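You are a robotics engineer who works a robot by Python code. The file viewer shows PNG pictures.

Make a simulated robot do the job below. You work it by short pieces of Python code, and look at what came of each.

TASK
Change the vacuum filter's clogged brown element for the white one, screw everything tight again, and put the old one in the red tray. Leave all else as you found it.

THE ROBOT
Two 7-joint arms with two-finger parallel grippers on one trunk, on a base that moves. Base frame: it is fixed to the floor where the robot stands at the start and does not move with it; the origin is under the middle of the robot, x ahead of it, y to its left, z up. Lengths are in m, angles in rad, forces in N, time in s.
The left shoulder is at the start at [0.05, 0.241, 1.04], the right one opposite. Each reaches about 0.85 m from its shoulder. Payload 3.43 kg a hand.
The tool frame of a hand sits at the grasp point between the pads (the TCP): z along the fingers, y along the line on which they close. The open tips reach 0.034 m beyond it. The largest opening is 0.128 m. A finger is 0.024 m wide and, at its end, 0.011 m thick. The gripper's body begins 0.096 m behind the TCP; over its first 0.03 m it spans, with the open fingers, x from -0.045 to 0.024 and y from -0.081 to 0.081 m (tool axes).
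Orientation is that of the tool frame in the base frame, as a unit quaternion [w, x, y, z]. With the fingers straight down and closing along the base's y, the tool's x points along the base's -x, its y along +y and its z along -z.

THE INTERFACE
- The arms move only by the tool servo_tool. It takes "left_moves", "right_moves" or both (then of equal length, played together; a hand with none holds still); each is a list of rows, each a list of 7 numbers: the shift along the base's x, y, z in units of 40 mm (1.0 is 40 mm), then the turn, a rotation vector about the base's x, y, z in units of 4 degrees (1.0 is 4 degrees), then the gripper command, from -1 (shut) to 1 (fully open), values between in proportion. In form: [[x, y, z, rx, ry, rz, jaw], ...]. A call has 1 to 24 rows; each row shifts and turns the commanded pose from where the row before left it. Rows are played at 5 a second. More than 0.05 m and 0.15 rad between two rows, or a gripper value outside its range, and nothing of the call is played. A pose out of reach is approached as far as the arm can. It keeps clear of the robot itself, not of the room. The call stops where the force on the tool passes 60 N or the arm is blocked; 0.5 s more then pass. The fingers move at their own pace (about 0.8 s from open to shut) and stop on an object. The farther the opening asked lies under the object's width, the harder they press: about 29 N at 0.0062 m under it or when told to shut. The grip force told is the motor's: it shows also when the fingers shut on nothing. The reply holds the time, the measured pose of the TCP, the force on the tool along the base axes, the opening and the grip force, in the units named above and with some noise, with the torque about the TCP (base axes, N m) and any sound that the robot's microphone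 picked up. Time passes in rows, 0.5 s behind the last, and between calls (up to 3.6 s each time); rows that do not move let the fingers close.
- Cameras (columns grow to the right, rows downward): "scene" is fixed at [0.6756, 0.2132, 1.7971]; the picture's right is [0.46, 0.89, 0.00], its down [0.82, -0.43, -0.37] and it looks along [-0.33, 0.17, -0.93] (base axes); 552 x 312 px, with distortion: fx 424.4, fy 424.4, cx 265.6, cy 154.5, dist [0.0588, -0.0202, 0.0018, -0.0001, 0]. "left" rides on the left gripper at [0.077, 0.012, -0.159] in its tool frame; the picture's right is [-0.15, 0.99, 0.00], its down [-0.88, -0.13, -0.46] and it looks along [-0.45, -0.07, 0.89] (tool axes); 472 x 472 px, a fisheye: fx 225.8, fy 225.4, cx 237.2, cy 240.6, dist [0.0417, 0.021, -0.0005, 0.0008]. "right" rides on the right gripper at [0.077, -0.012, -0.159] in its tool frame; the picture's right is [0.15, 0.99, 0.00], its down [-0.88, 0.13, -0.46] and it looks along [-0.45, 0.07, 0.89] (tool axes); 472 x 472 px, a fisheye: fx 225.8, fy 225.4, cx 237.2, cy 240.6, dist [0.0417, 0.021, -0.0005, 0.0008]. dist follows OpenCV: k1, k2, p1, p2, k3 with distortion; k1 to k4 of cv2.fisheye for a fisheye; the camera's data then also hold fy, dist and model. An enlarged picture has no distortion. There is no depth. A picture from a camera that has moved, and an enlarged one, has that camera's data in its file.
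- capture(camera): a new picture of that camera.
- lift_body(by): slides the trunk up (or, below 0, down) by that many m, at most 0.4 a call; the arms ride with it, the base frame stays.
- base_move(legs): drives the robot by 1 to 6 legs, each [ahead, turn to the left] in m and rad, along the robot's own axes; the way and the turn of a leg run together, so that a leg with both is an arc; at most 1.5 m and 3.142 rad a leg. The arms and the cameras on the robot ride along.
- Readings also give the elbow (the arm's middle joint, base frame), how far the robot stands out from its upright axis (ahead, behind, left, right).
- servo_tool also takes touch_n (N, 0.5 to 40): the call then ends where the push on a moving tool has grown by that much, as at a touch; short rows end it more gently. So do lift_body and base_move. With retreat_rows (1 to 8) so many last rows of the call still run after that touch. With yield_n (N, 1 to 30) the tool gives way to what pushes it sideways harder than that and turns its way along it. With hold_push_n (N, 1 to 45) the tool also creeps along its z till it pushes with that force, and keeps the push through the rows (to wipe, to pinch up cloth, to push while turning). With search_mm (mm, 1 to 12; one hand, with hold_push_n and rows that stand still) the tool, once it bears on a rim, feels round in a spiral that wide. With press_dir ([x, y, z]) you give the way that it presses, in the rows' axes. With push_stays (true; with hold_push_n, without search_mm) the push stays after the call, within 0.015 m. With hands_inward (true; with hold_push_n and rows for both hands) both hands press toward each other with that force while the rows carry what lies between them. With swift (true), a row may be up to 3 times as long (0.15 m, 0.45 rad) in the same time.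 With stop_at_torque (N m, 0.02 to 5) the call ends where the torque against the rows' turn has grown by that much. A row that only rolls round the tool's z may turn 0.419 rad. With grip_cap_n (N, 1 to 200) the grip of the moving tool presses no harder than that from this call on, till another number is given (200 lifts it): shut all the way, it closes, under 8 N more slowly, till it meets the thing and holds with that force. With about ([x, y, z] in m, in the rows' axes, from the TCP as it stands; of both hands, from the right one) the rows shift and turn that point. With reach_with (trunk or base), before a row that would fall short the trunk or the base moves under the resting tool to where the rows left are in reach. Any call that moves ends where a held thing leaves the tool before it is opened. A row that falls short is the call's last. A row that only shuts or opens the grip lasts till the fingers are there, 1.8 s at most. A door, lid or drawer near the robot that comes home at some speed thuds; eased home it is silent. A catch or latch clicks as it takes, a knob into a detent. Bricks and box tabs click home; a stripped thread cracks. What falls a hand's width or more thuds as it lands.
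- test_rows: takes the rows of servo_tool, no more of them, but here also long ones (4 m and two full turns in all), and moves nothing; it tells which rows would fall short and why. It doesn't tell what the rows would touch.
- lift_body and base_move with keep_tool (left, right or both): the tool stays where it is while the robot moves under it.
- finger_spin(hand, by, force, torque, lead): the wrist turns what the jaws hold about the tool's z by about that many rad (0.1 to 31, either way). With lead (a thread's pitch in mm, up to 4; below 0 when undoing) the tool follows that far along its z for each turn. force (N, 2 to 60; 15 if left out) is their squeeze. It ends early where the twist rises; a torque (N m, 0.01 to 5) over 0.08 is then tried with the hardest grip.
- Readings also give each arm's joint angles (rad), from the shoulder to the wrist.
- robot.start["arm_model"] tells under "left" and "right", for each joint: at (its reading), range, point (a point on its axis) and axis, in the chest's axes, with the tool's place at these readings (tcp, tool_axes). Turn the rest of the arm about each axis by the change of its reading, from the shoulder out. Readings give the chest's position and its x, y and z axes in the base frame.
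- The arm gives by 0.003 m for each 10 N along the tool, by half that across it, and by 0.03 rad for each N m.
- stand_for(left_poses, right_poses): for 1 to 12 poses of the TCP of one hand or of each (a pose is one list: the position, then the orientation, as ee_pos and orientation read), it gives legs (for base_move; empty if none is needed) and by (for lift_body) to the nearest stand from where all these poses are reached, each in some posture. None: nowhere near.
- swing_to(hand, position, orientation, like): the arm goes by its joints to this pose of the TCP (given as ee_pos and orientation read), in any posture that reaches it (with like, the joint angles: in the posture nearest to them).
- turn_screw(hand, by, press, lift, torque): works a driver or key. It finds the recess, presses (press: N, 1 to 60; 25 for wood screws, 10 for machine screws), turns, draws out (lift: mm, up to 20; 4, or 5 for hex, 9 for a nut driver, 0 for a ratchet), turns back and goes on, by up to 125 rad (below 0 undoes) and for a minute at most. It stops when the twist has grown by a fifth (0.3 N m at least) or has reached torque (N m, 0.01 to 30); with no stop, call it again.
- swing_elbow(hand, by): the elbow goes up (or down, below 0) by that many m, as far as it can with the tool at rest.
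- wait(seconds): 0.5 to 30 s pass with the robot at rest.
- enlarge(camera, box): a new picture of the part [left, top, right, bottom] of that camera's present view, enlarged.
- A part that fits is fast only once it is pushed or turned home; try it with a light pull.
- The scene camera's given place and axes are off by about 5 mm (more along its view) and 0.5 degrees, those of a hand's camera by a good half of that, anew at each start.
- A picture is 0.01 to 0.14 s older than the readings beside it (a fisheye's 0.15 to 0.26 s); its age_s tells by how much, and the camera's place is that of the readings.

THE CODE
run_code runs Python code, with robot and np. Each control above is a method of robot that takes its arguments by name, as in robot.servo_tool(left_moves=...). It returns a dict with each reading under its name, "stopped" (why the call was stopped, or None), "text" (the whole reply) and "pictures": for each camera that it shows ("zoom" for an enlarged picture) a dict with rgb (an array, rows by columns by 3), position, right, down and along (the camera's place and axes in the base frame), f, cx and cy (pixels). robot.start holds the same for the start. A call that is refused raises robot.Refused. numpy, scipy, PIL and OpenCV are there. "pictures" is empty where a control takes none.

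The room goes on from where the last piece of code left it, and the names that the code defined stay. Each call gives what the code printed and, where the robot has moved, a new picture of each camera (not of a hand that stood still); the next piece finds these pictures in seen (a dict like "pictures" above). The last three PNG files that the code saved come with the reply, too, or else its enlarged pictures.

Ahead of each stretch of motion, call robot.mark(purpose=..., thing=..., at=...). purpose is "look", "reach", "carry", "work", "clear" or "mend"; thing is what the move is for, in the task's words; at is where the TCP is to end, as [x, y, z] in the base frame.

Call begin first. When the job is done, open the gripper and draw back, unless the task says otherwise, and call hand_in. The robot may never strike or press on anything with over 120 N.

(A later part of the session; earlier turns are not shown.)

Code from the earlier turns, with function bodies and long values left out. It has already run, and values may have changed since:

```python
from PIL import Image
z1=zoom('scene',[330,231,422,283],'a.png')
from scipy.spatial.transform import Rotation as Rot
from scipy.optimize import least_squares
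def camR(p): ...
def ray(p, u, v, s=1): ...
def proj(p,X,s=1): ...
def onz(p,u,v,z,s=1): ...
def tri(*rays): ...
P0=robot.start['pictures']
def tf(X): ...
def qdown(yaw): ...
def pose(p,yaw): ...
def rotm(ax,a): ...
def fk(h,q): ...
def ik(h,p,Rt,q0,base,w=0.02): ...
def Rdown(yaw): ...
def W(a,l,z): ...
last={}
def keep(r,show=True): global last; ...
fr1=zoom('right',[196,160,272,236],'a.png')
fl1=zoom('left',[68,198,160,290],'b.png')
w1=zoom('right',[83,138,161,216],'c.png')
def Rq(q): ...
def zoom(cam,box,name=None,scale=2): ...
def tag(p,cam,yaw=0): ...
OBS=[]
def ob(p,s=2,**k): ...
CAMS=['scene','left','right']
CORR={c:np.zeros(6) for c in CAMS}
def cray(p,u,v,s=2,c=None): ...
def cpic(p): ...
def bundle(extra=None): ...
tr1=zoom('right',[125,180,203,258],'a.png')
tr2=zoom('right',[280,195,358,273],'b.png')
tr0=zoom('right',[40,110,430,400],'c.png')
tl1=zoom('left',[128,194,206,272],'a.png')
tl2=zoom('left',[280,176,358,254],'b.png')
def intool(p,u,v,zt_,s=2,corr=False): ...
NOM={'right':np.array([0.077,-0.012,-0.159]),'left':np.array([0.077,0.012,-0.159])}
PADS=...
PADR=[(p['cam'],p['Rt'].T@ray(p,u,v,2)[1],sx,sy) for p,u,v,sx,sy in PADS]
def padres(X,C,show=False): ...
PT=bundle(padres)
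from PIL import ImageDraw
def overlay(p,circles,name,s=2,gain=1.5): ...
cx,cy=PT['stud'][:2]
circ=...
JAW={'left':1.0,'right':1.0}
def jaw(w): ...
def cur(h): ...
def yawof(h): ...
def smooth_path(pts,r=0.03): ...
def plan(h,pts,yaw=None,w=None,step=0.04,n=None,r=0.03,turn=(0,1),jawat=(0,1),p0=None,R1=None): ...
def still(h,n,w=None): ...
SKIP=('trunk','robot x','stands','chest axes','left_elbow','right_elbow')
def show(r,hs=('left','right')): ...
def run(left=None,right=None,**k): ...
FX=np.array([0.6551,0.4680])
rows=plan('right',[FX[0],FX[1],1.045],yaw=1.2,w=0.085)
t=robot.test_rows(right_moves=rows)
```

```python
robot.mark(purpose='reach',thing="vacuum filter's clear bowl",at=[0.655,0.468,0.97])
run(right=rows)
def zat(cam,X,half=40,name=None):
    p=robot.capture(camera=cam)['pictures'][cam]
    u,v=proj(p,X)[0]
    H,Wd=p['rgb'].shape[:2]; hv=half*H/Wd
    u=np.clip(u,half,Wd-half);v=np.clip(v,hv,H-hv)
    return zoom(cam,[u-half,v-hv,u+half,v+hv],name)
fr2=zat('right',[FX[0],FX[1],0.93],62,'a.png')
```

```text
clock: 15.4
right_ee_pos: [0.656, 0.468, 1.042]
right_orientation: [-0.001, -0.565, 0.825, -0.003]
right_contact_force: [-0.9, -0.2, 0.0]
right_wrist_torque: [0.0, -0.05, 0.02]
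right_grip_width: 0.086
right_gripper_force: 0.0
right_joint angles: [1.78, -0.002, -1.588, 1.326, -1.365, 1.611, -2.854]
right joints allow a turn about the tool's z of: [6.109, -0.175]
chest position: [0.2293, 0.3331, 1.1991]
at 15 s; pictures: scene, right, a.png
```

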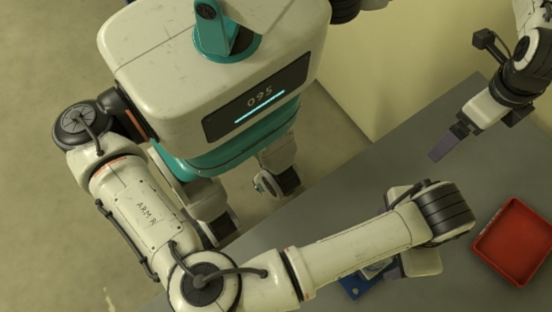

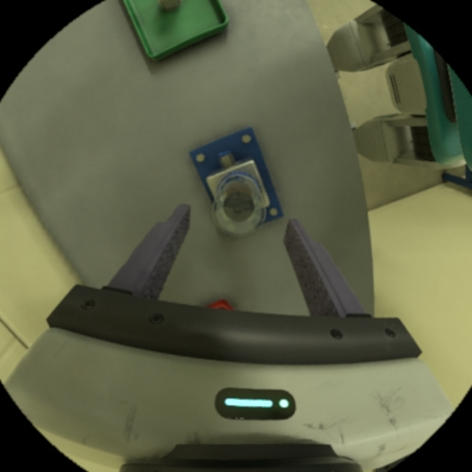

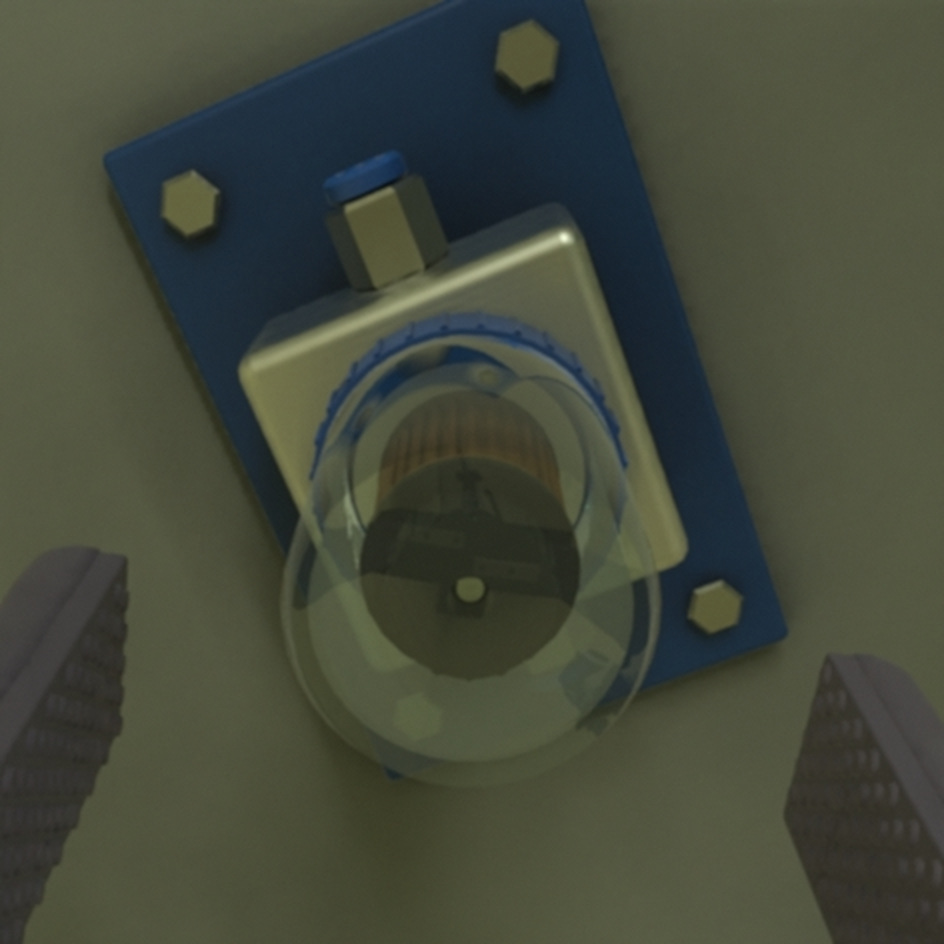

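```python
MOUNT={}
for cam,sg in (('left',-1),('right',1)):
    # mount axes from the start picture
    MOUNT[cam]=Rq(robot.start[cam+'_orientation']).T@camR(P0[cam]).T
    print(MOUNT[cam].T)
def toolpose(p):
    cam=p['cam']; R=camR(p).T@np.linalg.inv(MOUNT[cam]); U,_,Vt=np.linalg.svd(R);R=U@Vt
    return p['position']-R@NOM[cam],R
for p in (fr1,fl1,fr2): 
    a,R=toolpose(p);print(a,R[:,2])
print(seen['right']['position'],last['pictures']['right']['position'],fr2['position'])
ob(fr2,b2=(527,54),b3=(190,202),b1=(715,608),b4=(418,715),stud=(469,589))
PT=bundle(padres)
print('bolts mid',np.mean([PT[k] for k in ('b1','b2','b3','b4')],0))
print(onz(cpic(fr2),469,589,PT['stud'][2],2))
```

```text
[[-0.1467  0.9892 -0.0011]
 [-0.8804 -0.1311 -0.4559]
 [-0.4511 -0.0659  0.89  ]]
[[ 0.1485  0.9889  0.0002]
 [-0.881   0.1323 -0.4542]
 [-0.4492  0.0673  0.8909]]
[0.5809 0.4582 1.2569] [ 0.0016  0.0026 -1.    ]
[0.5454 0.6973 1.0793] [ 0.0009 -0.0034 -1.    ]
[0.6563 0.4679 1.0431] [ 0.0011 -0.002  -1.    ]
Traceback (most recent call last):
  File "code21", line 12, in <module>
    print(seen['right']['position'],last['pictures']['right']['position'],fr2['position'])
                                    ~~~~~~~~~~~~~~~~^^^^^^^^^
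KeyError: 'right'
at 15 s; pictures: none, as the robot has not moved
```

```python
print(seen['right']['position'],fr2['position'],robot.capture(camera='right')['pictures']['right']['position'])
ob(fr2,b2=(527,54),b3=(190,202),b1=(715,608),b4=(418,715),stud=(469,589))
PT=bundle(padres)
print('bolts mid',np.mean([PT[k] for k in ('b1','b2','b3','b4')],0))
print(onz(cpic(fr2),469,589,PT['stud'][2],2))
```

```text
[0.6393 0.3921 1.2022] [0.6393 0.3921 1.2022] [0.6393 0.3921 1.2022]
scene [-0.0012  0.0025  0.0021  0.0006 -0.0023  0.0036] [0.0032 0.0029 0.0044 0.0034 0.0035 0.0042]
left [-0.0006 -0.001  -0.0018 -0.0006  0.0025 -0.0047] [0.0009 0.0005 0.0012 0.0019 0.0027 0.002 ]
right [-0.002  -0.0003  0.0022  0.0019  0.0034  0.0051] [0.0008 0.0005 0.0012 0.0015 0.0019 0.0016]
rms 0.41297933632723544
b1 [0.612  0.5216 0.8658] [0.0006 0.0005 0.0015]
b2 [0.6298 0.4029 0.865 ] [0.0006 0.0007 0.0017]
b3 [0.7005 0.4135 0.8671] [0.0008 0.0007 0.0028]
b4 [0.6828 0.5315 0.867 ] [0.0006 0.0008 0.0023]
k1 [0.7223 0.7166 0.8604] [0.0015 0.0008 0.0021]
k2 [0.7228 0.7166 0.873 ] [0.0016 0.0008 0.0021]
k3 [0.6971 0.7928 0.8602] [0.0017 0.001  0.0024]
k4 [0.6971 0.7925 0.8733] [0.0017 0.001  0.0024]
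s1 [0.627  0.1158 0.8649] [0.0034 0.0011 0.0045]
s2 [0.6276 0.1163 0.8766] [0.0033 0.0011 0.0043]
s3 [0.6154 0.1944 0.8646] [0.0032 0.0016 0.0044]
s4 [0.6153 0.1944 0.8776] [0.0031 0.0016 0.0042]
stud [0.6561 0.4666 0.9815] [0.0005 0.0006 0.0013]
tc [0.3806 0.9769 0.8569] [0.0018 0.0041 0.0037]
v1 [0.6269 0.4344 0.8723] [0.0007 0.0007 0.0017]
v2 [0.6275 0.4343 0.8951] [0.0007 0.0007 0.0016]
v3 [0.6184 0.4899 0.8714] [0.0007 0.0006 0.0016]
v4 [0.6187 0.4902 0.8984] [0.0006 0.0006 0.0016]
wh [0.685  0.1651 0.9061] [0.001  0.0009 0.0017]
bolts mid [0.6562 0.4674 0.8662]
[0.6562 0.4662 0.9815]
at 15 s; pictures: none, as the robot has not moved
```

```python
FX=np.array([0.6561,0.4668])
rows=plan('right',[FX[0],FX[1],0.972],yaw=-0.45,w=0.07,p0=[0.6561,0.468,1.043],jawat=(0.5,1))
run(right=rows)
fr3=zat('right',[FX[0],FX[1],0.94],85,'a.png')
fl3=zat('left',[FX[0],FX[1],0.95],50,'b.png')
print(toolpose(fr3)[0])
```

```text
clock: 19.1
right_ee_pos: [0.6566, 0.4667, 0.9737]
right_orientation: [0.005, 0.224, 0.975, 0.002]
right_contact_force: [-0.5, -0.6, 0.3]
right_wrist_torque: [0.02, 0.01, 0.02]
right_grip_width: 0.071
right_gripper_force: 0.1
right_joint angles: [1.742, 0.003, -1.758, 1.382, -1.375, 1.421, -1.183]
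right joints allow a turn about the tool's z of: [4.363, -1.745]
chest position: [0.2293, 0.333, 1.1992]
[0.6578 0.4661 0.9742]
at 19 s; pictures: scene, right, a.png, b.png
```

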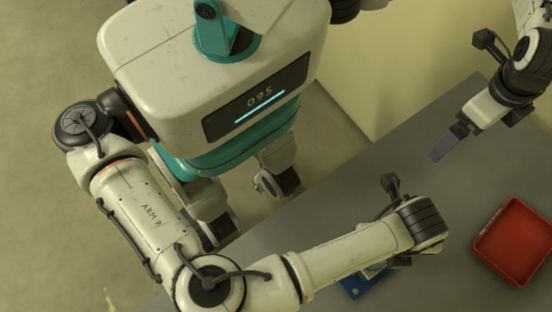

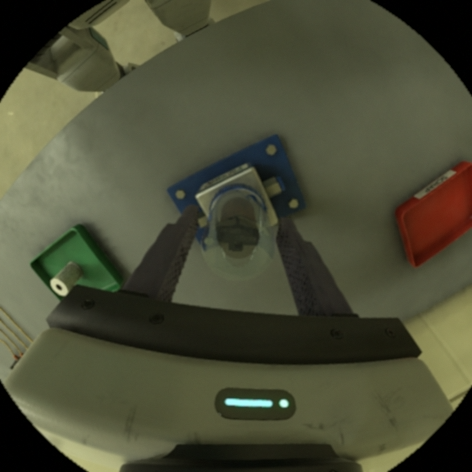

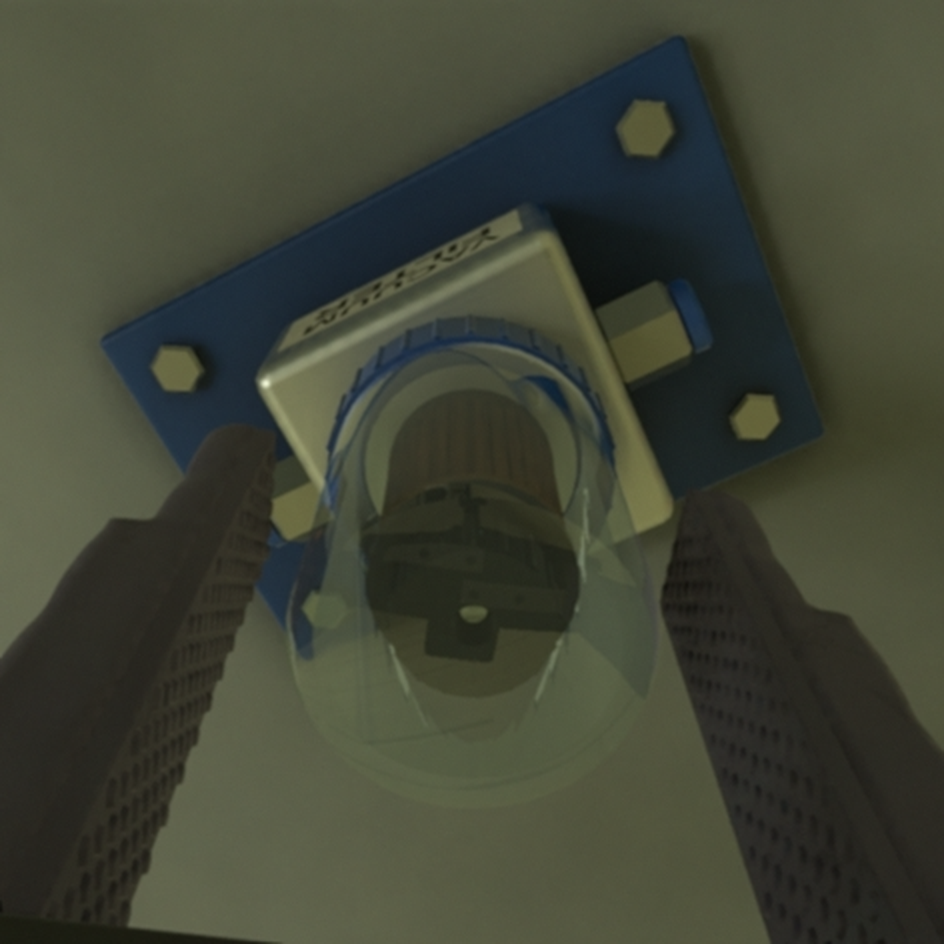

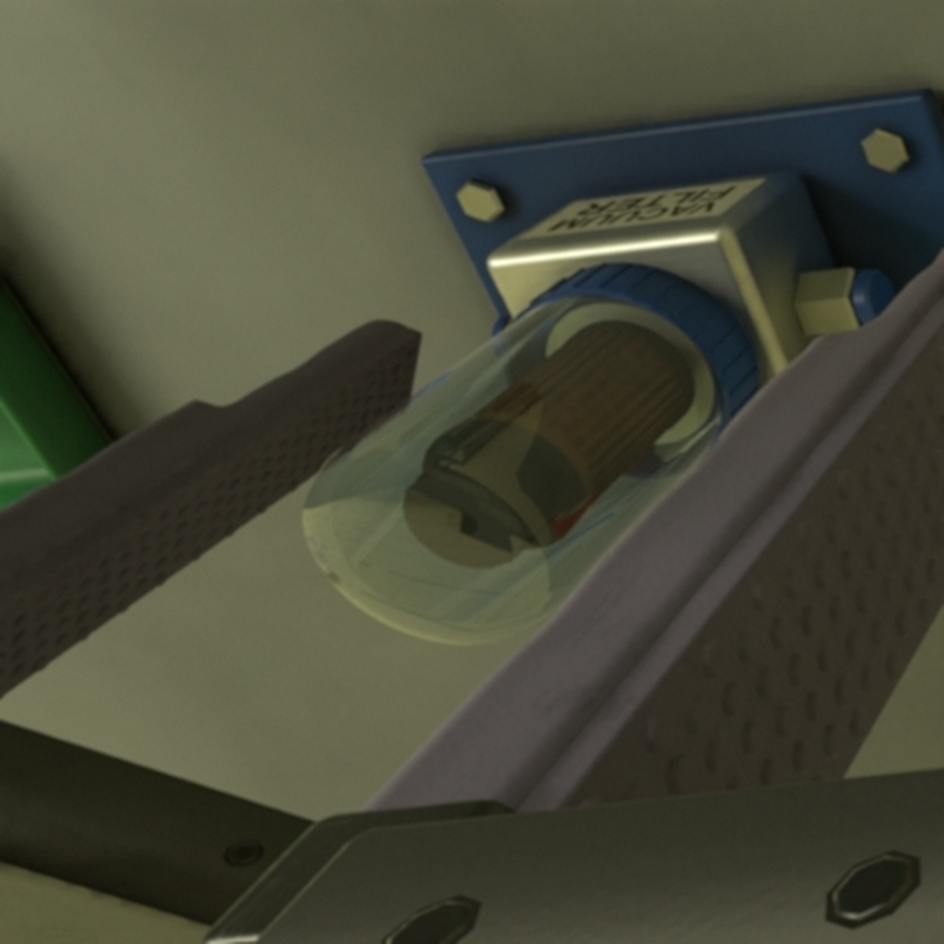

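```python
ob(fr3,b1=(646,127),b2=(177,369),b3=(324,610),b4=(755,417),stud=(473,610))
w3=zat('right',PT['wh']-[0,0,0.02],36,'a.png')
PT=bundle(padres)
print('bolts mid',np.mean([PT[k] for k in ('b1','b2','b3','b4')],0))
print(onz(cpic(fr3),473,610,PT['stud'][2],2), cur('right')[1][:,2], toolpose(fr3)[1][:,2])
def intool2(p,u,v,zt_,s=2):
    t,R=toolpose(p); o,d=cray(p,u,v,s); o=R.T@(o-t);d=R.T@d
    return o+d*(zt_-o[2])/d[2]
print(intool2(fr3,473,610,0.974-PT['stud'][2]))
```

```text
scene [-0.0018  0.0037  0.0022 -0.0016 -0.0023  0.0024] [0.0032 0.0028 0.0041 0.0033 0.0035 0.0042]
left [-0.0005 -0.0002 -0.0025  0.0027  0.0033 -0.0031] [0.0009 0.0004 0.0012 0.0017 0.0024 0.0018]
right [-0.001  -0.0001  0.0008  0.0033  0.0043  0.0069] [0.0006 0.0004 0.0012 0.0011 0.0014 0.0015]
rms 0.6450007424127812
b1 [0.6119 0.5204 0.8664] [0.0005 0.0004 0.0014]
b2 [0.6295 0.4013 0.8668] [0.0005 0.0005 0.0015]
b3 [0.6998 0.4119 0.8702] [0.0005 0.0005 0.0016]
b4 [0.6826 0.5298 0.8694] [0.0005 0.0005 0.0017]
k1 [0.7223 0.7157 0.8604] [0.0015 0.0008 0.002 ]
k2 [0.7228 0.7158 0.873 ] [0.0015 0.0008 0.002 ]
k3 [0.6971 0.792  0.8601] [0.0016 0.001  0.0022]
k4 [0.6971 0.7918 0.8732] [0.0016 0.001  0.0022]
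s1 [0.6258 0.1148 0.866 ] [0.0033 0.001  0.0045]
s2 [0.6264 0.1154 0.8777] [0.0032 0.0009 0.0043]
s3 [0.6143 0.1934 0.8656] [0.0031 0.0016 0.0044]
s4 [0.6142 0.1935 0.8786] [0.003  0.0015 0.0042]
stud [0.6559 0.4659 0.9818] [0.0004 0.0004 0.0012]
tc [0.3811 0.976  0.8554] [0.0018 0.0041 0.0036]
v1 [0.6266 0.4331 0.8731] [0.0006 0.0006 0.0016]
v2 [0.6272 0.433  0.8959] [0.0006 0.0005 0.0015]
v3 [0.6182 0.4887 0.872 ] [0.0006 0.0005 0.0015]
v4 [0.6185 0.4891 0.899 ] [0.0006 0.0005 0.0015]
wh [0.6835 0.164  0.9078] [0.0008 0.0008 0.0016]
bolts mid [0.656  0.4659 0.8682]
[0.6571 0.4655 0.9818] [ 0.0106  0.0017 -0.9999] [ 0.0133  0.0004 -0.9999]
[ 0.0004 -0.0008 -0.0078]
at 19 s; pictures: a.png
```

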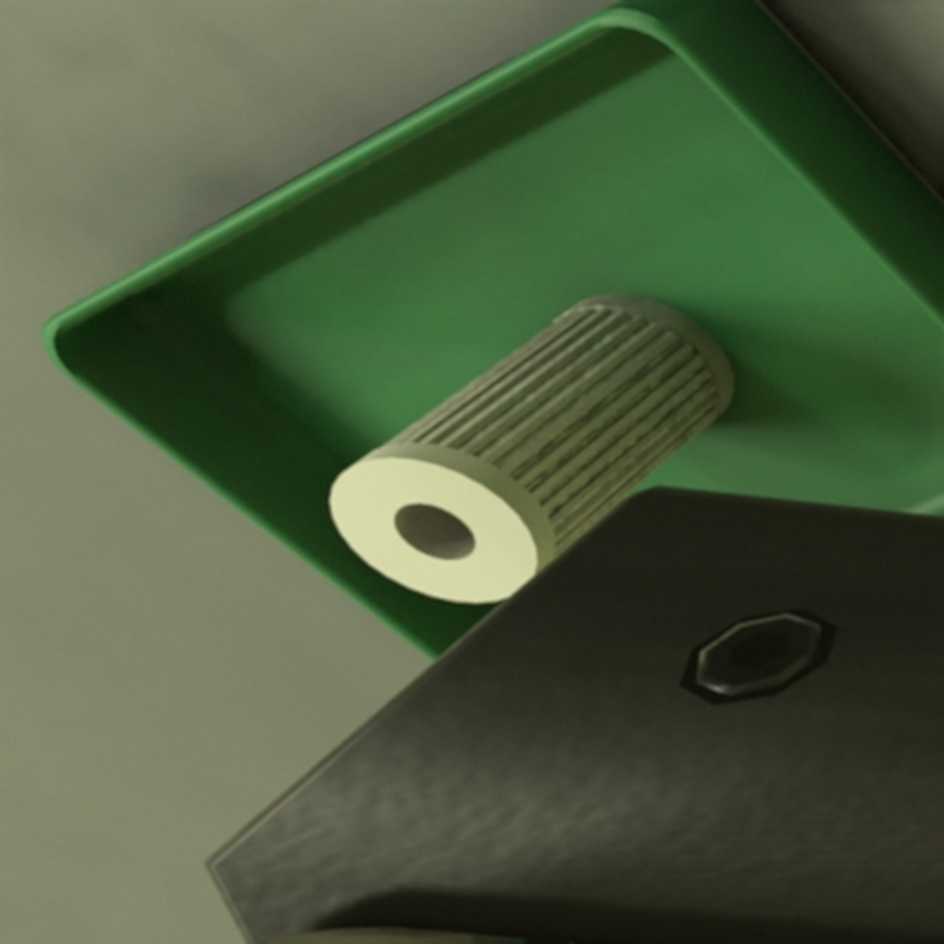

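```python
ob(w3,wh=(434,531))
robot.mark(purpose='work',thing="vacuum filter's clear bowl (unscrew)",at=[0.656,0.466,0.98])
d=np.degrees
rows=[[-0.0005/0.04,-0.0005/0.04,0,d(-0.001)/4,d(0.009)/4,0,jaw(0.058)],[0,0,0,0,0,0,-1.0]]
run(right=rows)
```

```text
clock: 20.1
right_ee_pos: [0.6567, 0.4664, 0.9741]
right_orientation: [-0.002, 0.224, 0.975, 0.0]
right_contact_force: [0.9, 1.2, -0.8]
right_wrist_torque: [-0.03, -0.07, 0.01]
right_grip_width: 0.0546
right_gripper_force: 28.8
right_joint angles: [1.738, 0.002, -1.754, 1.372, -1.365, 1.426, -1.192]
right joints allow a turn about the tool's z of: [4.363, -1.745]
chest position: [0.2293, 0.3331, 1.1992]
at 20 s; pictures: scene, right
```

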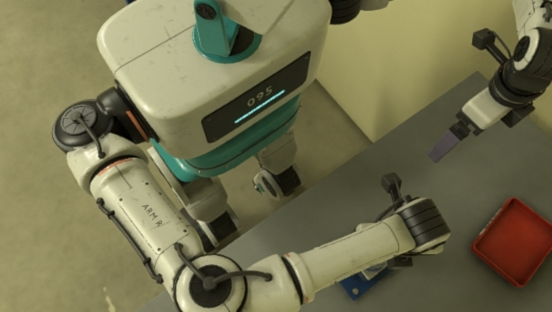

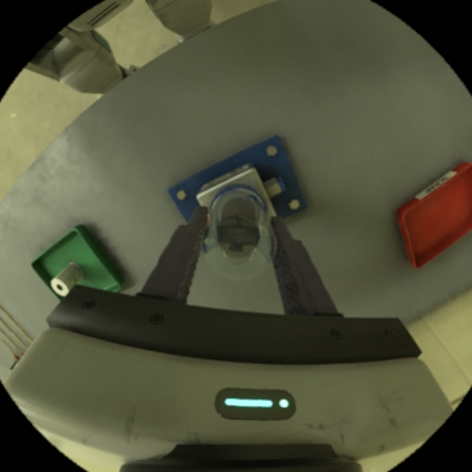

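```python
g0=zat('right',[FX[0],FX[1],0.92],50)
l0=zoom('left',[68,198,160,290])
def brief(h):
    print(round(last['clock'],1),np.array(last[h+'_ee_pos']),'yaw',round(yawof(h),3),'tilt',cur(h)[1][:2,2],'F',last[h+'_contact_force'],'T',last[h+'_wrist_torque'],'w',last[h+'_grip_width'],last[h+'_gripper_force'],last['stopped'],[ (k,v) for k,v in last.items() if 'sound' in k or 'mean' in k or 'heard' in k])
def q_run(h,rows,**k):
    r=robot.servo_tool(**{h+'_moves':rows},**k); keep(r,False); JAW[h]=rows[-1][6]; brief(h); return r
for a in (0.04,0.08):
    q_run('right',[[0,0,0,0,0,d(a)/8,-1.0]]*2)
g1=zat('right',[FX[0],FX[1],0.92],50)
l1=zoom('left',[68,198,160,290])
def side(ps,name,gain=1.6):
    Image.fromarray(np.clip(np.hstack([p['rgb'] for p in ps])*gain,0,255).astype(np.uint8)).resize((int(472*1.5*len(ps)),708),Image.LANCZOS).save(name)
side([g0,g1],'a.png');side([l0,l1],'b.png')
```

```text
20.8 [0.6567 0.4664 0.9741] yaw -0.425 tilt [-0.0039  0.0008] F [1.4, 2.8, 0.4] T [-0.05, -0.04, -0.36] w 0.0546 29.0 None []
21.5 [0.6567 0.4664 0.9741] yaw -0.342 tilt [-0.002   0.0003] F [3.3, 1.6, -0.7] T [-0.04, 0.07, -0.35] w 0.0546 28.8 None []
at 21 s; pictures: scene, right, a.png, b.png
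```

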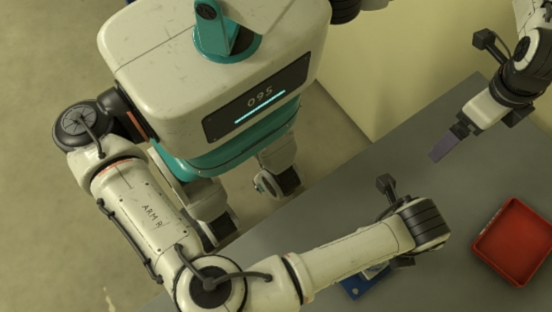

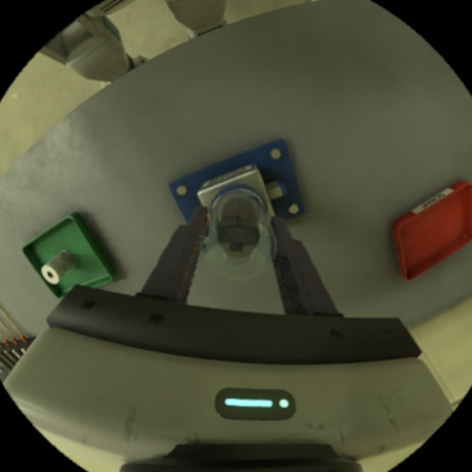

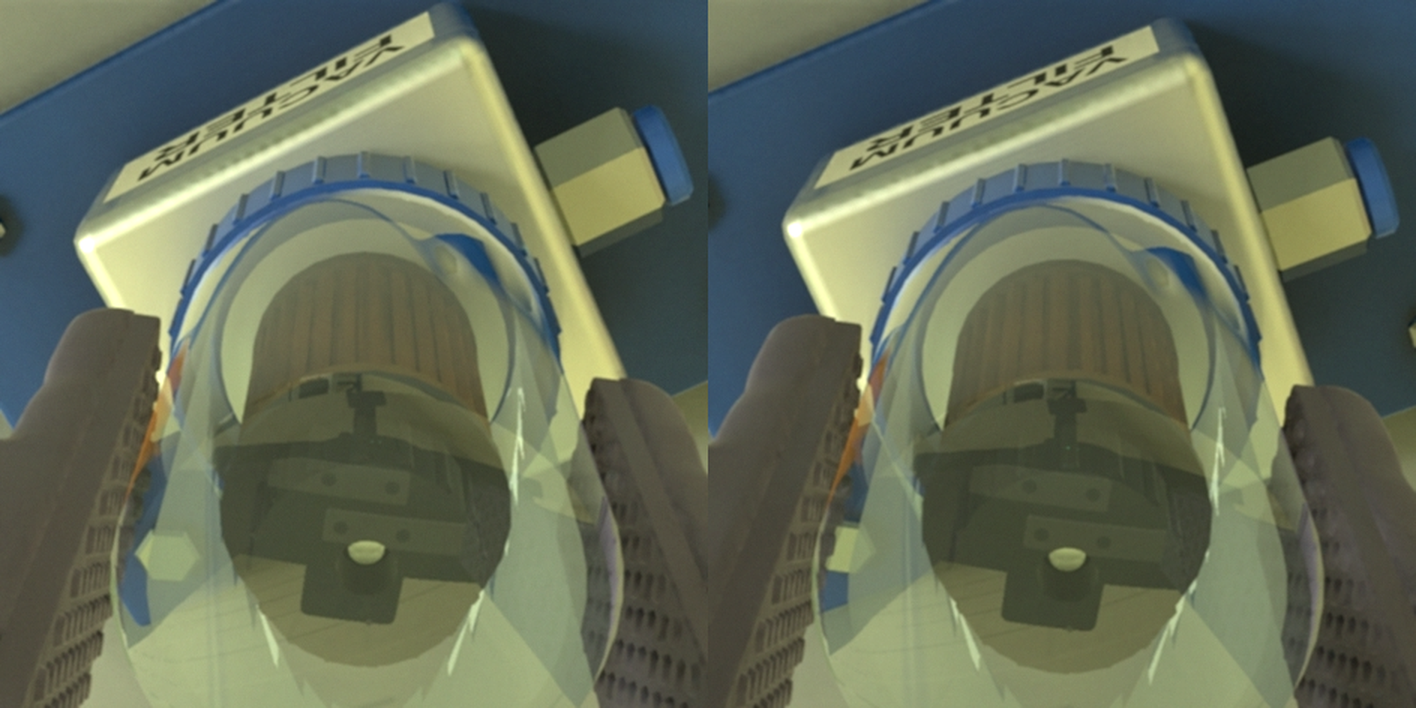

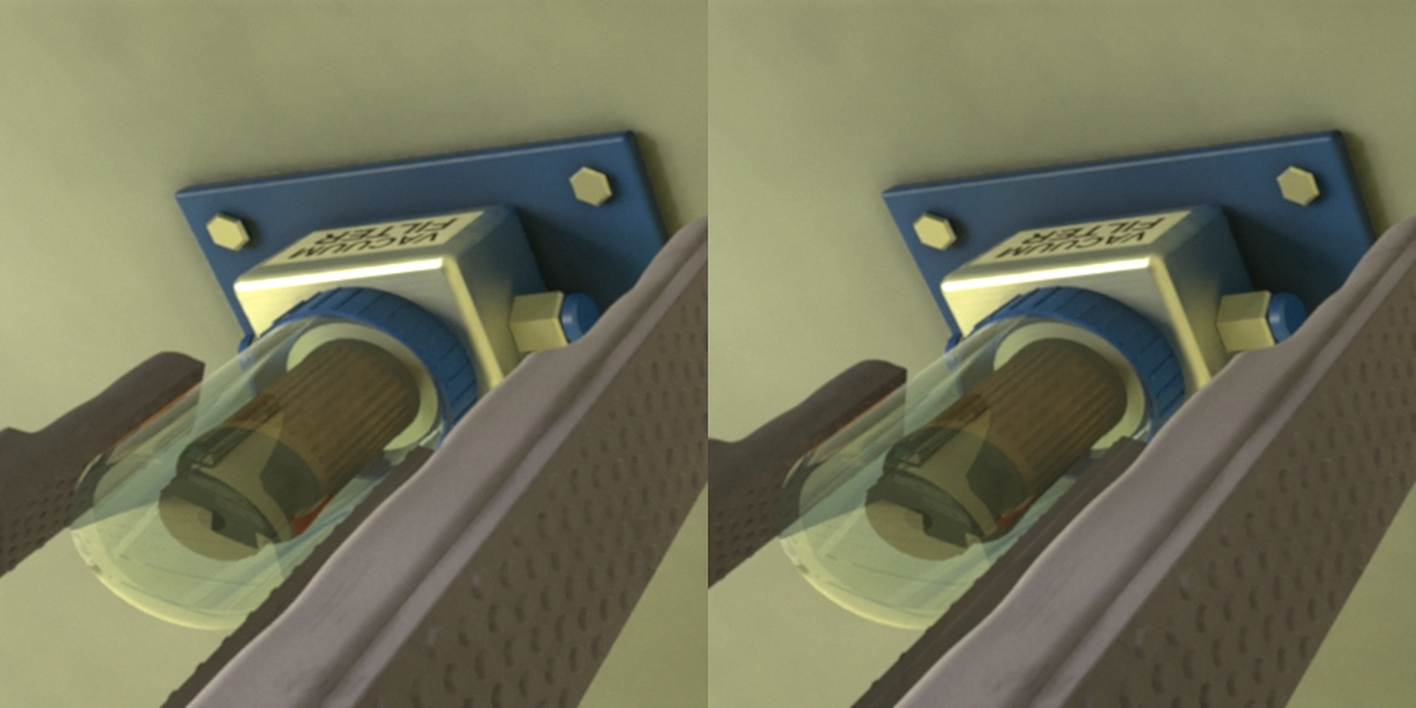

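```python
r=robot.finger_spin(hand='right',by=-20,force=25,torque=1.0,lead=-2.5); keep(r,False); show(r,['right'])
l2=zoom('left',[68,198,160,290],'a.png')
g2=zat('right',[FX[0],FX[1],0.94],65,'b.png')
```

```text
clock: 69.2
right_ee_pos: [0.6579, 0.4674, 0.9846]
right_orientation: [-0.003, -0.397, 0.918, -0.001]
right_contact_force: [-0.2, -0.7, -0.9]
right_wrist_torque: [0.0, 0.0, -0.01]
right_grip_width: 0.0546
right_gripper_force: 22.9
right_joint angles: [1.609, 0.009, -1.553, 1.358, -1.532, 1.599, -2.45]
chest position: [0.2293, 0.333, 1.1992]
fingers rolled: -20.001
strokes: 7
stopped: it has come off its thread and is still held
at 69 s; pictures: scene, right, a.png, b.png
```

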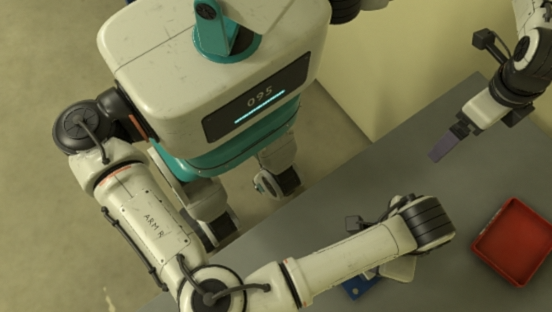

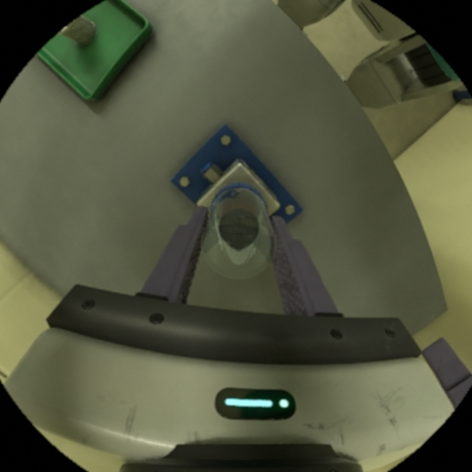

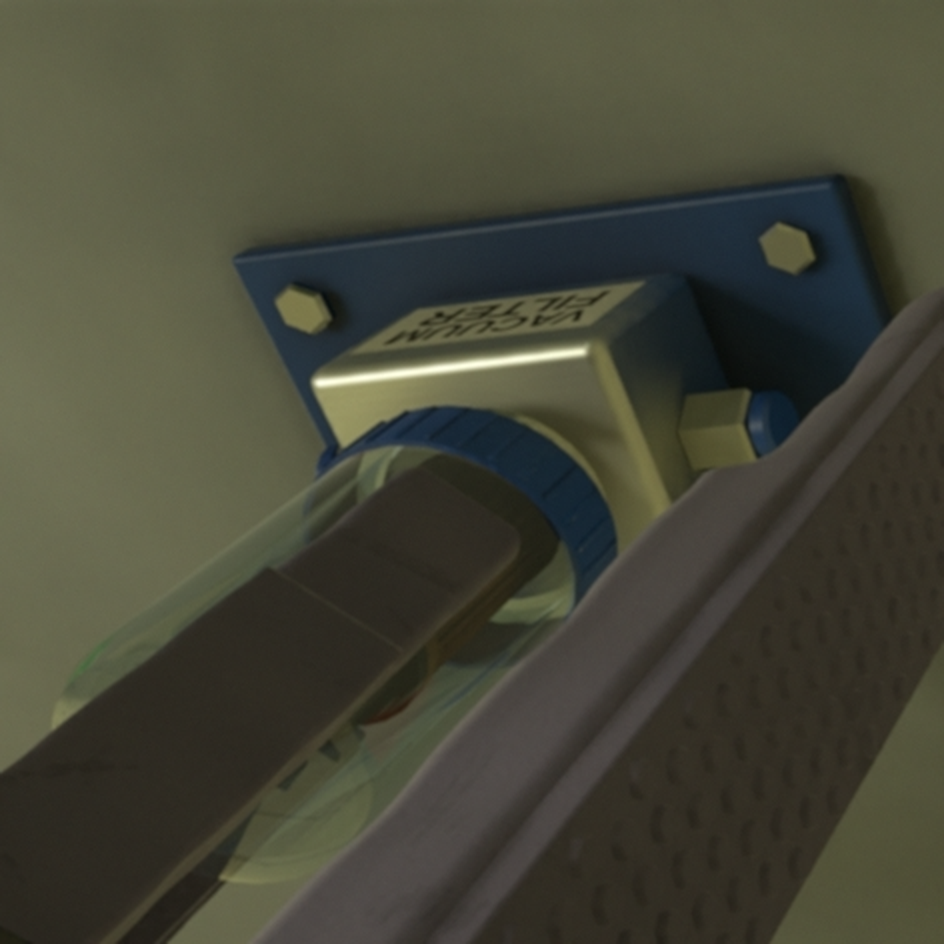

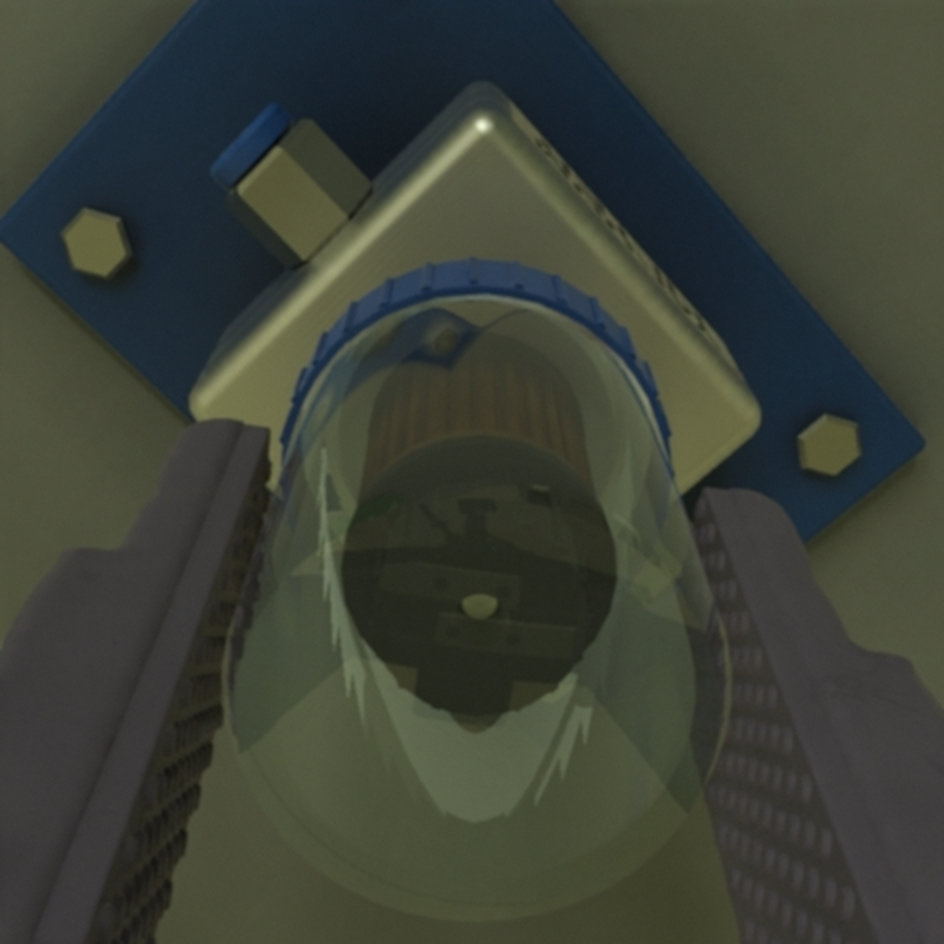

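```python
ob(g2,b3=(96,242),b1=(829,446),stud=(479,603))
def Ryaw(h,yaw,fix=0.5):
    # target orientation: new yaw, with a part of the measured lean taken out
    R=cur(h)[1]; R2=rotm([0,0,1],yaw-yawof(h))@R
    e=Rot.from_matrix(Rdown(yaw)@R2.T).as_rotvec()
    return Rot.from_rotvec(e*fix).as_matrix()@R2
F=np.array([FX[0],FX[1],0])
BS=W(-0.085,-0.14,0.928); print(BS)
p=cur('right')[0]
rows=plan('right',[[p[0]-0.001,p[1]-0.001,1.085],[BS[0],BS[1],1.085],BS],R1=Ryaw('right',0.4),r=0.028,step=0.032,turn=(0.25,0.8))
print(len(rows),robot.test_rows(right_moves=rows)['text'])
robot.mark(purpose='carry',thing="vacuum filter's clear bowl (to the table)",at=[float(BS[0]),float(BS[1]),0.916])
run(right=rows)
if last['stopped'] is None:
    run(right=[[0,0,-0.003/0.04,0,0,0,-1.0]]*8,touch_n=3)
```

```text
[0.5922 0.316  0.928 ]
17 every row is in reach
clock: 73.1
right_ee_pos: [0.591, 0.3141, 0.9297]
right_orientation: [-0.001, -0.201, 0.98, -0.001]
right_contact_force: [-0.2, 0.0, -1.7]
right_wrist_torque: [0.0, 0.02, 0.02]
right_grip_width: 0.0545
right_gripper_force: 28.8
right_joint angles: [1.504, 0.508, -1.62, 2.058, -1.656, 1.531, -1.836]
right joints allow a turn about the tool's z of: [4.887, -1.047]
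chest position: [0.2293, 0.3331, 1.1986]
clock: 74.4
right_ee_pos: [0.5919, 0.3141, 0.923]
right_orientation: [-0.001, -0.201, 0.98, -0.001]
right_contact_force: [0.3, -0.4, 0.5]
right_wrist_torque: [0.01, 0.02, -0.01]
right_grip_width: 0.0545
right_gripper_force: 29.0
right_joint angles: [1.492, 0.508, -1.628, 2.054, -1.674, 1.52, -1.838]
right joints allow a turn about the tool's z of: [4.887, -1.047]
chest position: [0.2292, 0.333, 1.1986]
stopped in row 4 (right hand): the force on the tool changed by as much as was asked; the commanded pose now lies on the row's line, as far along as the tool got
at 74 s; pictures: scene, right
```

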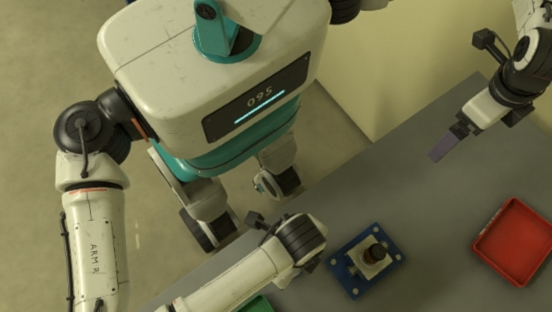

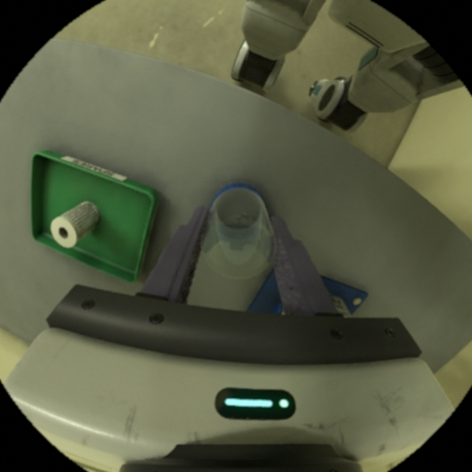

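```python
BOWL=cur('right')[0].copy()
b1_=zat('left',BOWL-[0,0,0.03],36,'a.png')
fl4=zoom('left',[72,208,150,286],'b.png')
w4=zat('right',PT['wh']-[0,0,0.02],40,'c.png')
```

```text
at 74 s; pictures: a.png, b.png, c.png
```

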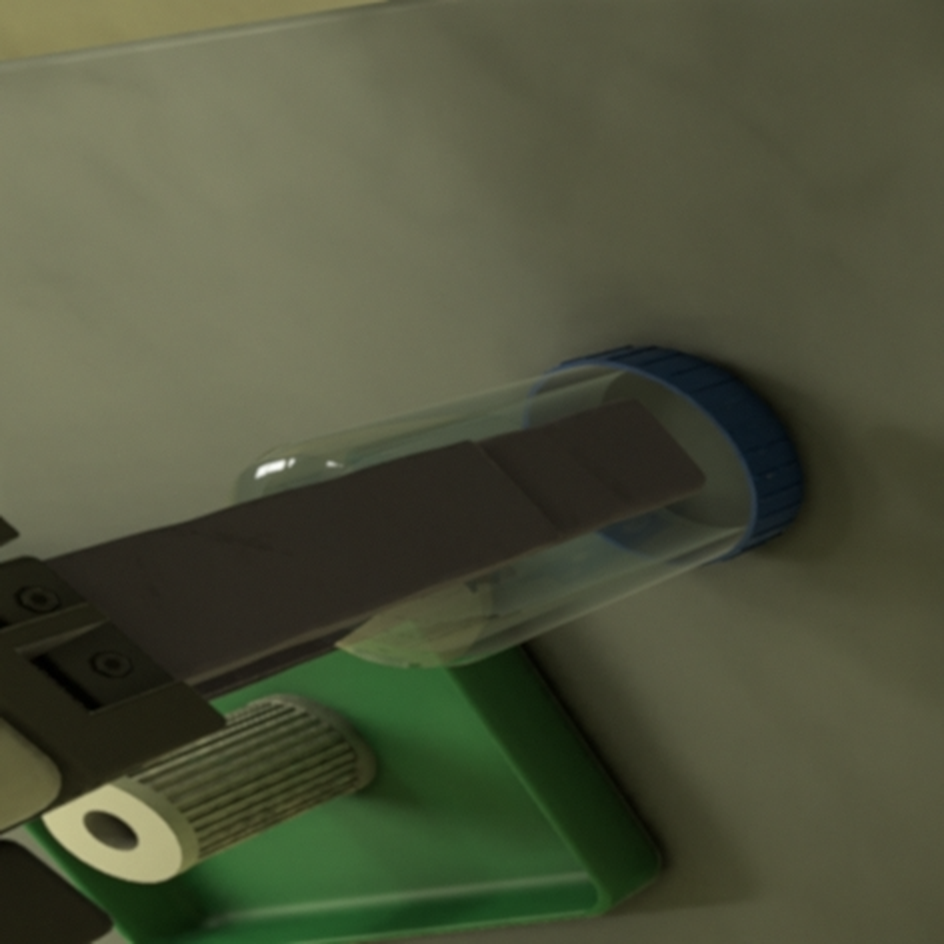

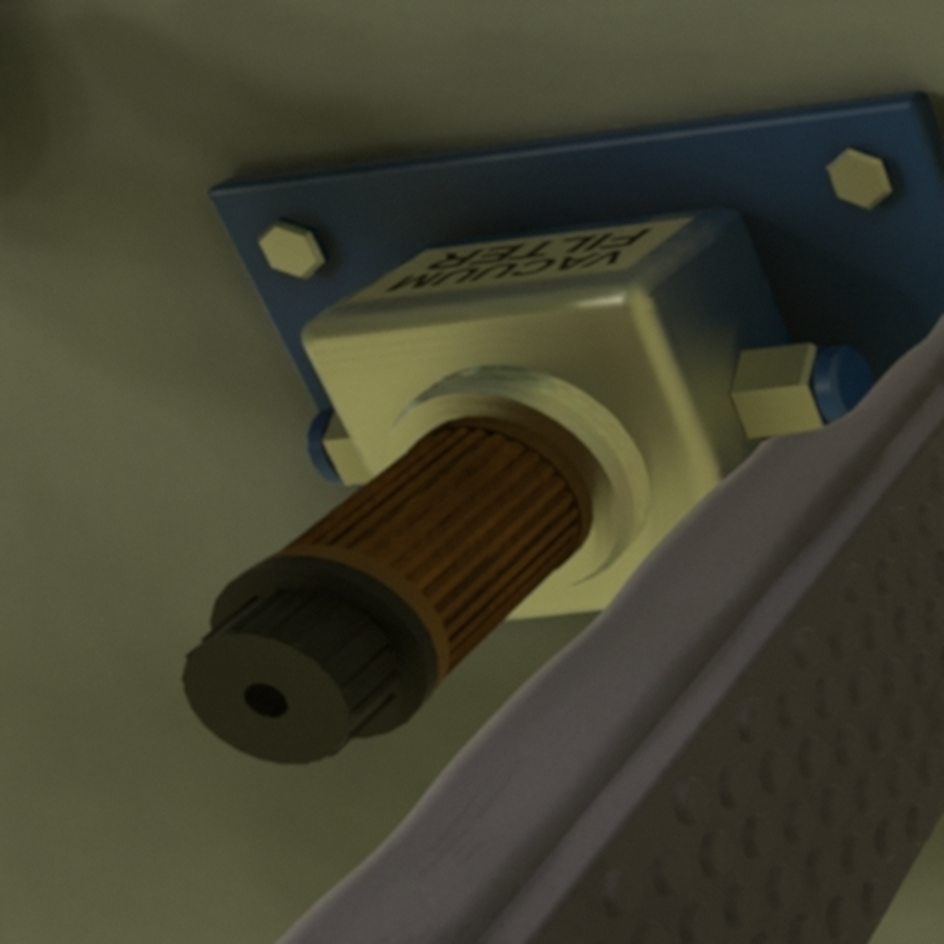

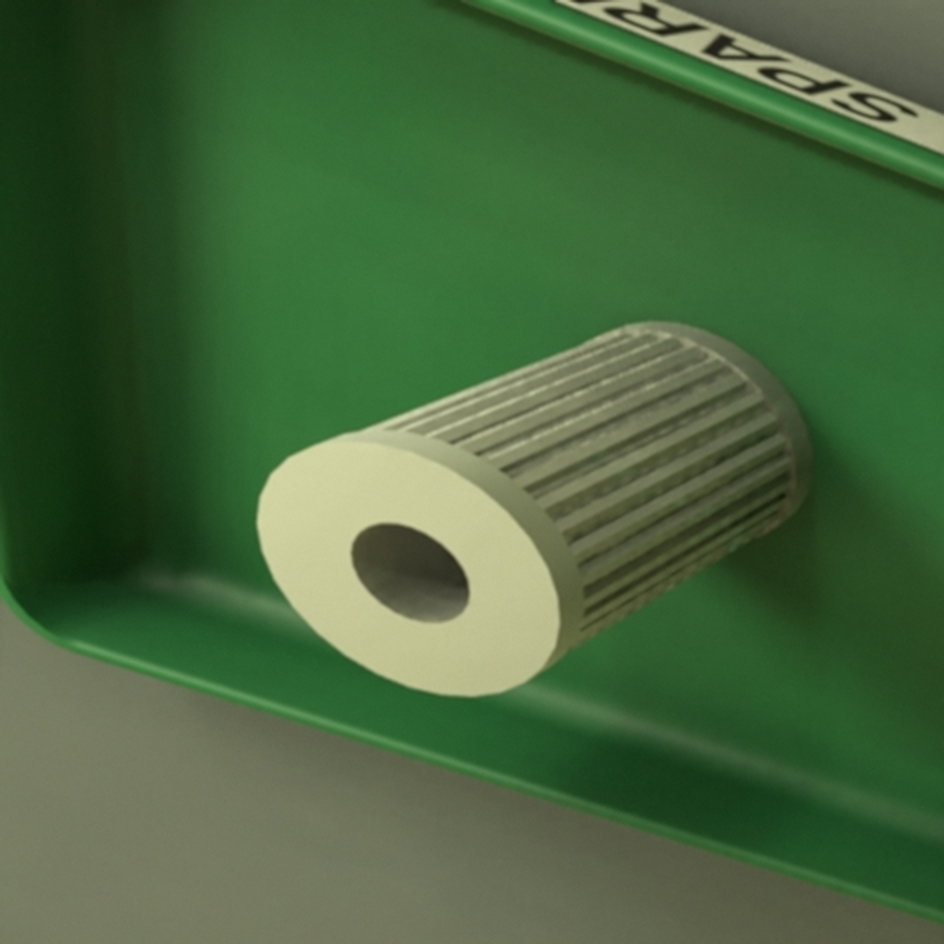

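```python
OBS[:]=[o for o in OBS if not (o[1]=='stud' and (o[0] is fl1 or o[0] is g2 or o[0] is fr3))]
ob(w4,wh=(410,572)); ob(fl4,nh=(265,700),b2=(288,251),b1=(857,179)); ob(b1_,wh=(110,829))
fs2=zoom('scene',[330,231,422,283],'c.png')
def bundle(extra=None,only=None):
    names=sorted({o[1] for o in OBS if sum(1 for b in OBS if b[1]==o[1])>1})
    obs=[o for o in OBS if o[1] in names]
    X0=[tri(*[ray(p,u,v,s) for p,m,u,v,s in obs if m==n])[0] for n in names]
    key=lambda p:(p['cam'],)+tuple(np.round(p['position'],4))
    pics=list(dict.fromkeys(key(o[0]) for o in obs)); pi=[pics.index(key(o[0])) for o in obs]
    O=np.array([ray(p,u,v,s)[0] for p,n,u,v,s in obs]);D=np.array([ray(p,u,v,s)[1] for p,n,u,v,s in obs])
    RT=np.array([o[0]['Rt'] for o in obs]);ci=[CAMS.index(o[0]['cam']) for o in obs];ni=[names.index(o[1]) for o in obs]
    sig=np.array([[.005,.005,.008,.007,.007,.007],[.002]*3+[.004]*3,[.002]*3+[.004]*3])
    ps=np.array([[1e-5]*6 if k[0]=='scene' else [0.0005]*3+[0.0012]*3 for k in pics])
    N=len(names)
    def f(x):
        C=x[:18].reshape(3,6);X=x[18:18+3*N].reshape(-1,3);E=x[18+3*N:].reshape(-1,6)
        o=O+np.einsum('nij,nj->ni',RT,C[ci,:3])+E[pi,:3]; w=np.einsum('nij,nj->ni',RT,C[ci,3:])+E[pi,3:]; dd=D+np.cross(w,D)
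        v=X[ni]-o; v/=np.linalg.norm(v,axis=1)[:,None]
        ex=extra(dict(zip(names,X)),dict(zip(CAMS,C))) if extra else []
        return np.r_[(np.cross(v,dd)/0.0006).ravel(),(C/sig).ravel(),(E/ps).ravel(),ex]
    s=least_squares(f,np.r_[np.zeros(18),np.ravel(X0),np.zeros(6*len(pics))],x_scale=1e-3)
    sd=np.sqrt(np.diag(np.linalg.inv(s.jac.T@s.jac)))
    for i,c in enumerate(CAMS): CORR[c]=s.x[6*i:6*i+6]; print(c,CORR[c],sd[6*i:6*i+6])
    print('rms',np.sqrt(np.mean(s.fun[:3*len(obs)]**2)*1.5))
    PT={n:s.x[18+3*i:21+3*i] for i,n in enumerate(names)}
    for i,n in enumerate(names):
        if n[0] not in 'kv' and n not in('s1','s2','s3','s4'): print(n,PT[n],sd[18+3*i:21+3*i])
    for k,e in zip(pics,s.x[18+3*N:].reshape(-1,6)): 
        if only: print(k[0],np.array(k[1:]),e)
    print('bolts mid',np.mean([PT[k] for k in ('b1','b2','b3','b4')],0))
    return PT
def ex2(X,C):
    B=np.array([X[k] for k in ('b1','b2','b3','b4')]); m=B.mean(0)
    return np.r_[padres(X,C),(B[:,2]-m[2])/0.0002]
PT=bundle(ex2,True)
cx,cy=np.mean([PT[k] for k in ('b1','b2','b3','b4')],0)[:2]
o,dd=cray(fl4,265,700); t=((np.array([cx,cy])-o[:2])@dd[:2])/(dd[:2]@dd[:2]); print('nut top',o+t*dd)
nt=o+t*dd; cx,cy=nt[:2]
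overlay(fl4,[(nt,0.013,'magenta'),([cx,cy,0.970],0.0165,'lime'),([cx,cy,0.9165],0.0165,'cyan'),([cx,cy,0.9135],0.024,'red'),([cx,cy,0.905],0.024,'yellow')],'a.png')
overlay(w4,[(PT['wh'],0.0165,'magenta'),(PT['wh'],0.0063,'red'),(PT['wh']-[0,0,0.05],0.0165,'cyan')],'b.png',gain=1)
```

```text
scene [-0.0011  0.002   0.0031 -0.0004 -0.0014  0.0005] [0.0031 0.0027 0.0036 0.0032 0.0034 0.0038]
left [ 0.0001 -0.0002 -0.0031  0.0025  0.0006 -0.003 ] [0.001  0.0004 0.0012 0.0016 0.0029 0.0017]
right [-0.0005 -0.0001  0.0015  0.0027  0.002   0.0069] [0.0006 0.0004 0.0012 0.0015 0.0016 0.0016]
rms 0.4570091097815827
b1 [0.612  0.5201 0.8674] [0.0005 0.0003 0.0012]
b2 [0.6295 0.4014 0.8674] [0.0005 0.0004 0.0012]
b3 [0.7004 0.4117 0.8676] [0.0005 0.0004 0.0012]
b4 [0.6831 0.5301 0.8675] [0.0005 0.0004 0.0012]
stud [0.6563 0.466  0.9795] [0.0005 0.0004 0.0015]
tc [0.3819 0.977  0.8563] [0.0017 0.0037 0.0036]
wh [0.6833 0.164  0.9094] [0.0007 0.0006 0.0014]
scene [0.6756 0.2132 1.7971] [-0.  0.  0. -0. -0.  0.]
left [0.1612 0.3808 1.2956] [-0.      0.      0.      0.0003  0.      0.0001]
right [0.5065 0.4339 1.4157] [ 0.0001 -0.0004  0.0002 -0.0013 -0.0009 -0.0008]
left [0.4673 0.6974 1.2382] [ 0.     -0.0002  0.0001 -0.0003  0.0001 -0.0005]
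right [0.2895 0.0547 1.4156] [-0.      0.0002  0.0001  0.0007  0.      0.0005]
right [0.2891 0.0558 1.2564] [ 0.0001 -0.0002  0.     -0.0004 -0.0004 -0.0006]
right [0.6393 0.3921 1.2022] [ 0.0001 -0.0002  0.0004 -0.0002  0.0002 -0.0012]
right [0.5812 0.4889 1.1322] [-0.0006  0.0003 -0.001   0.001   0.0017  0.0002]
right [0.6138 0.4033 1.1444] [ 0.0001  0.0001  0.0002  0.0002 -0.0004  0.0007]
right [0.5254 0.2734 1.0816] [ 0.0001  0.0003 -0.0001  0.0003 -0.0001  0.0004]
left [0.4667 0.6984 1.2388] [ 0.      0.      0.     -0.0003 -0.0001  0.0006]
bolts mid [0.6563 0.4658 0.8675]
nut top [0.6558 0.4654 0.9839]
at 74 s; pictures: c.png, a.png, b.png
```

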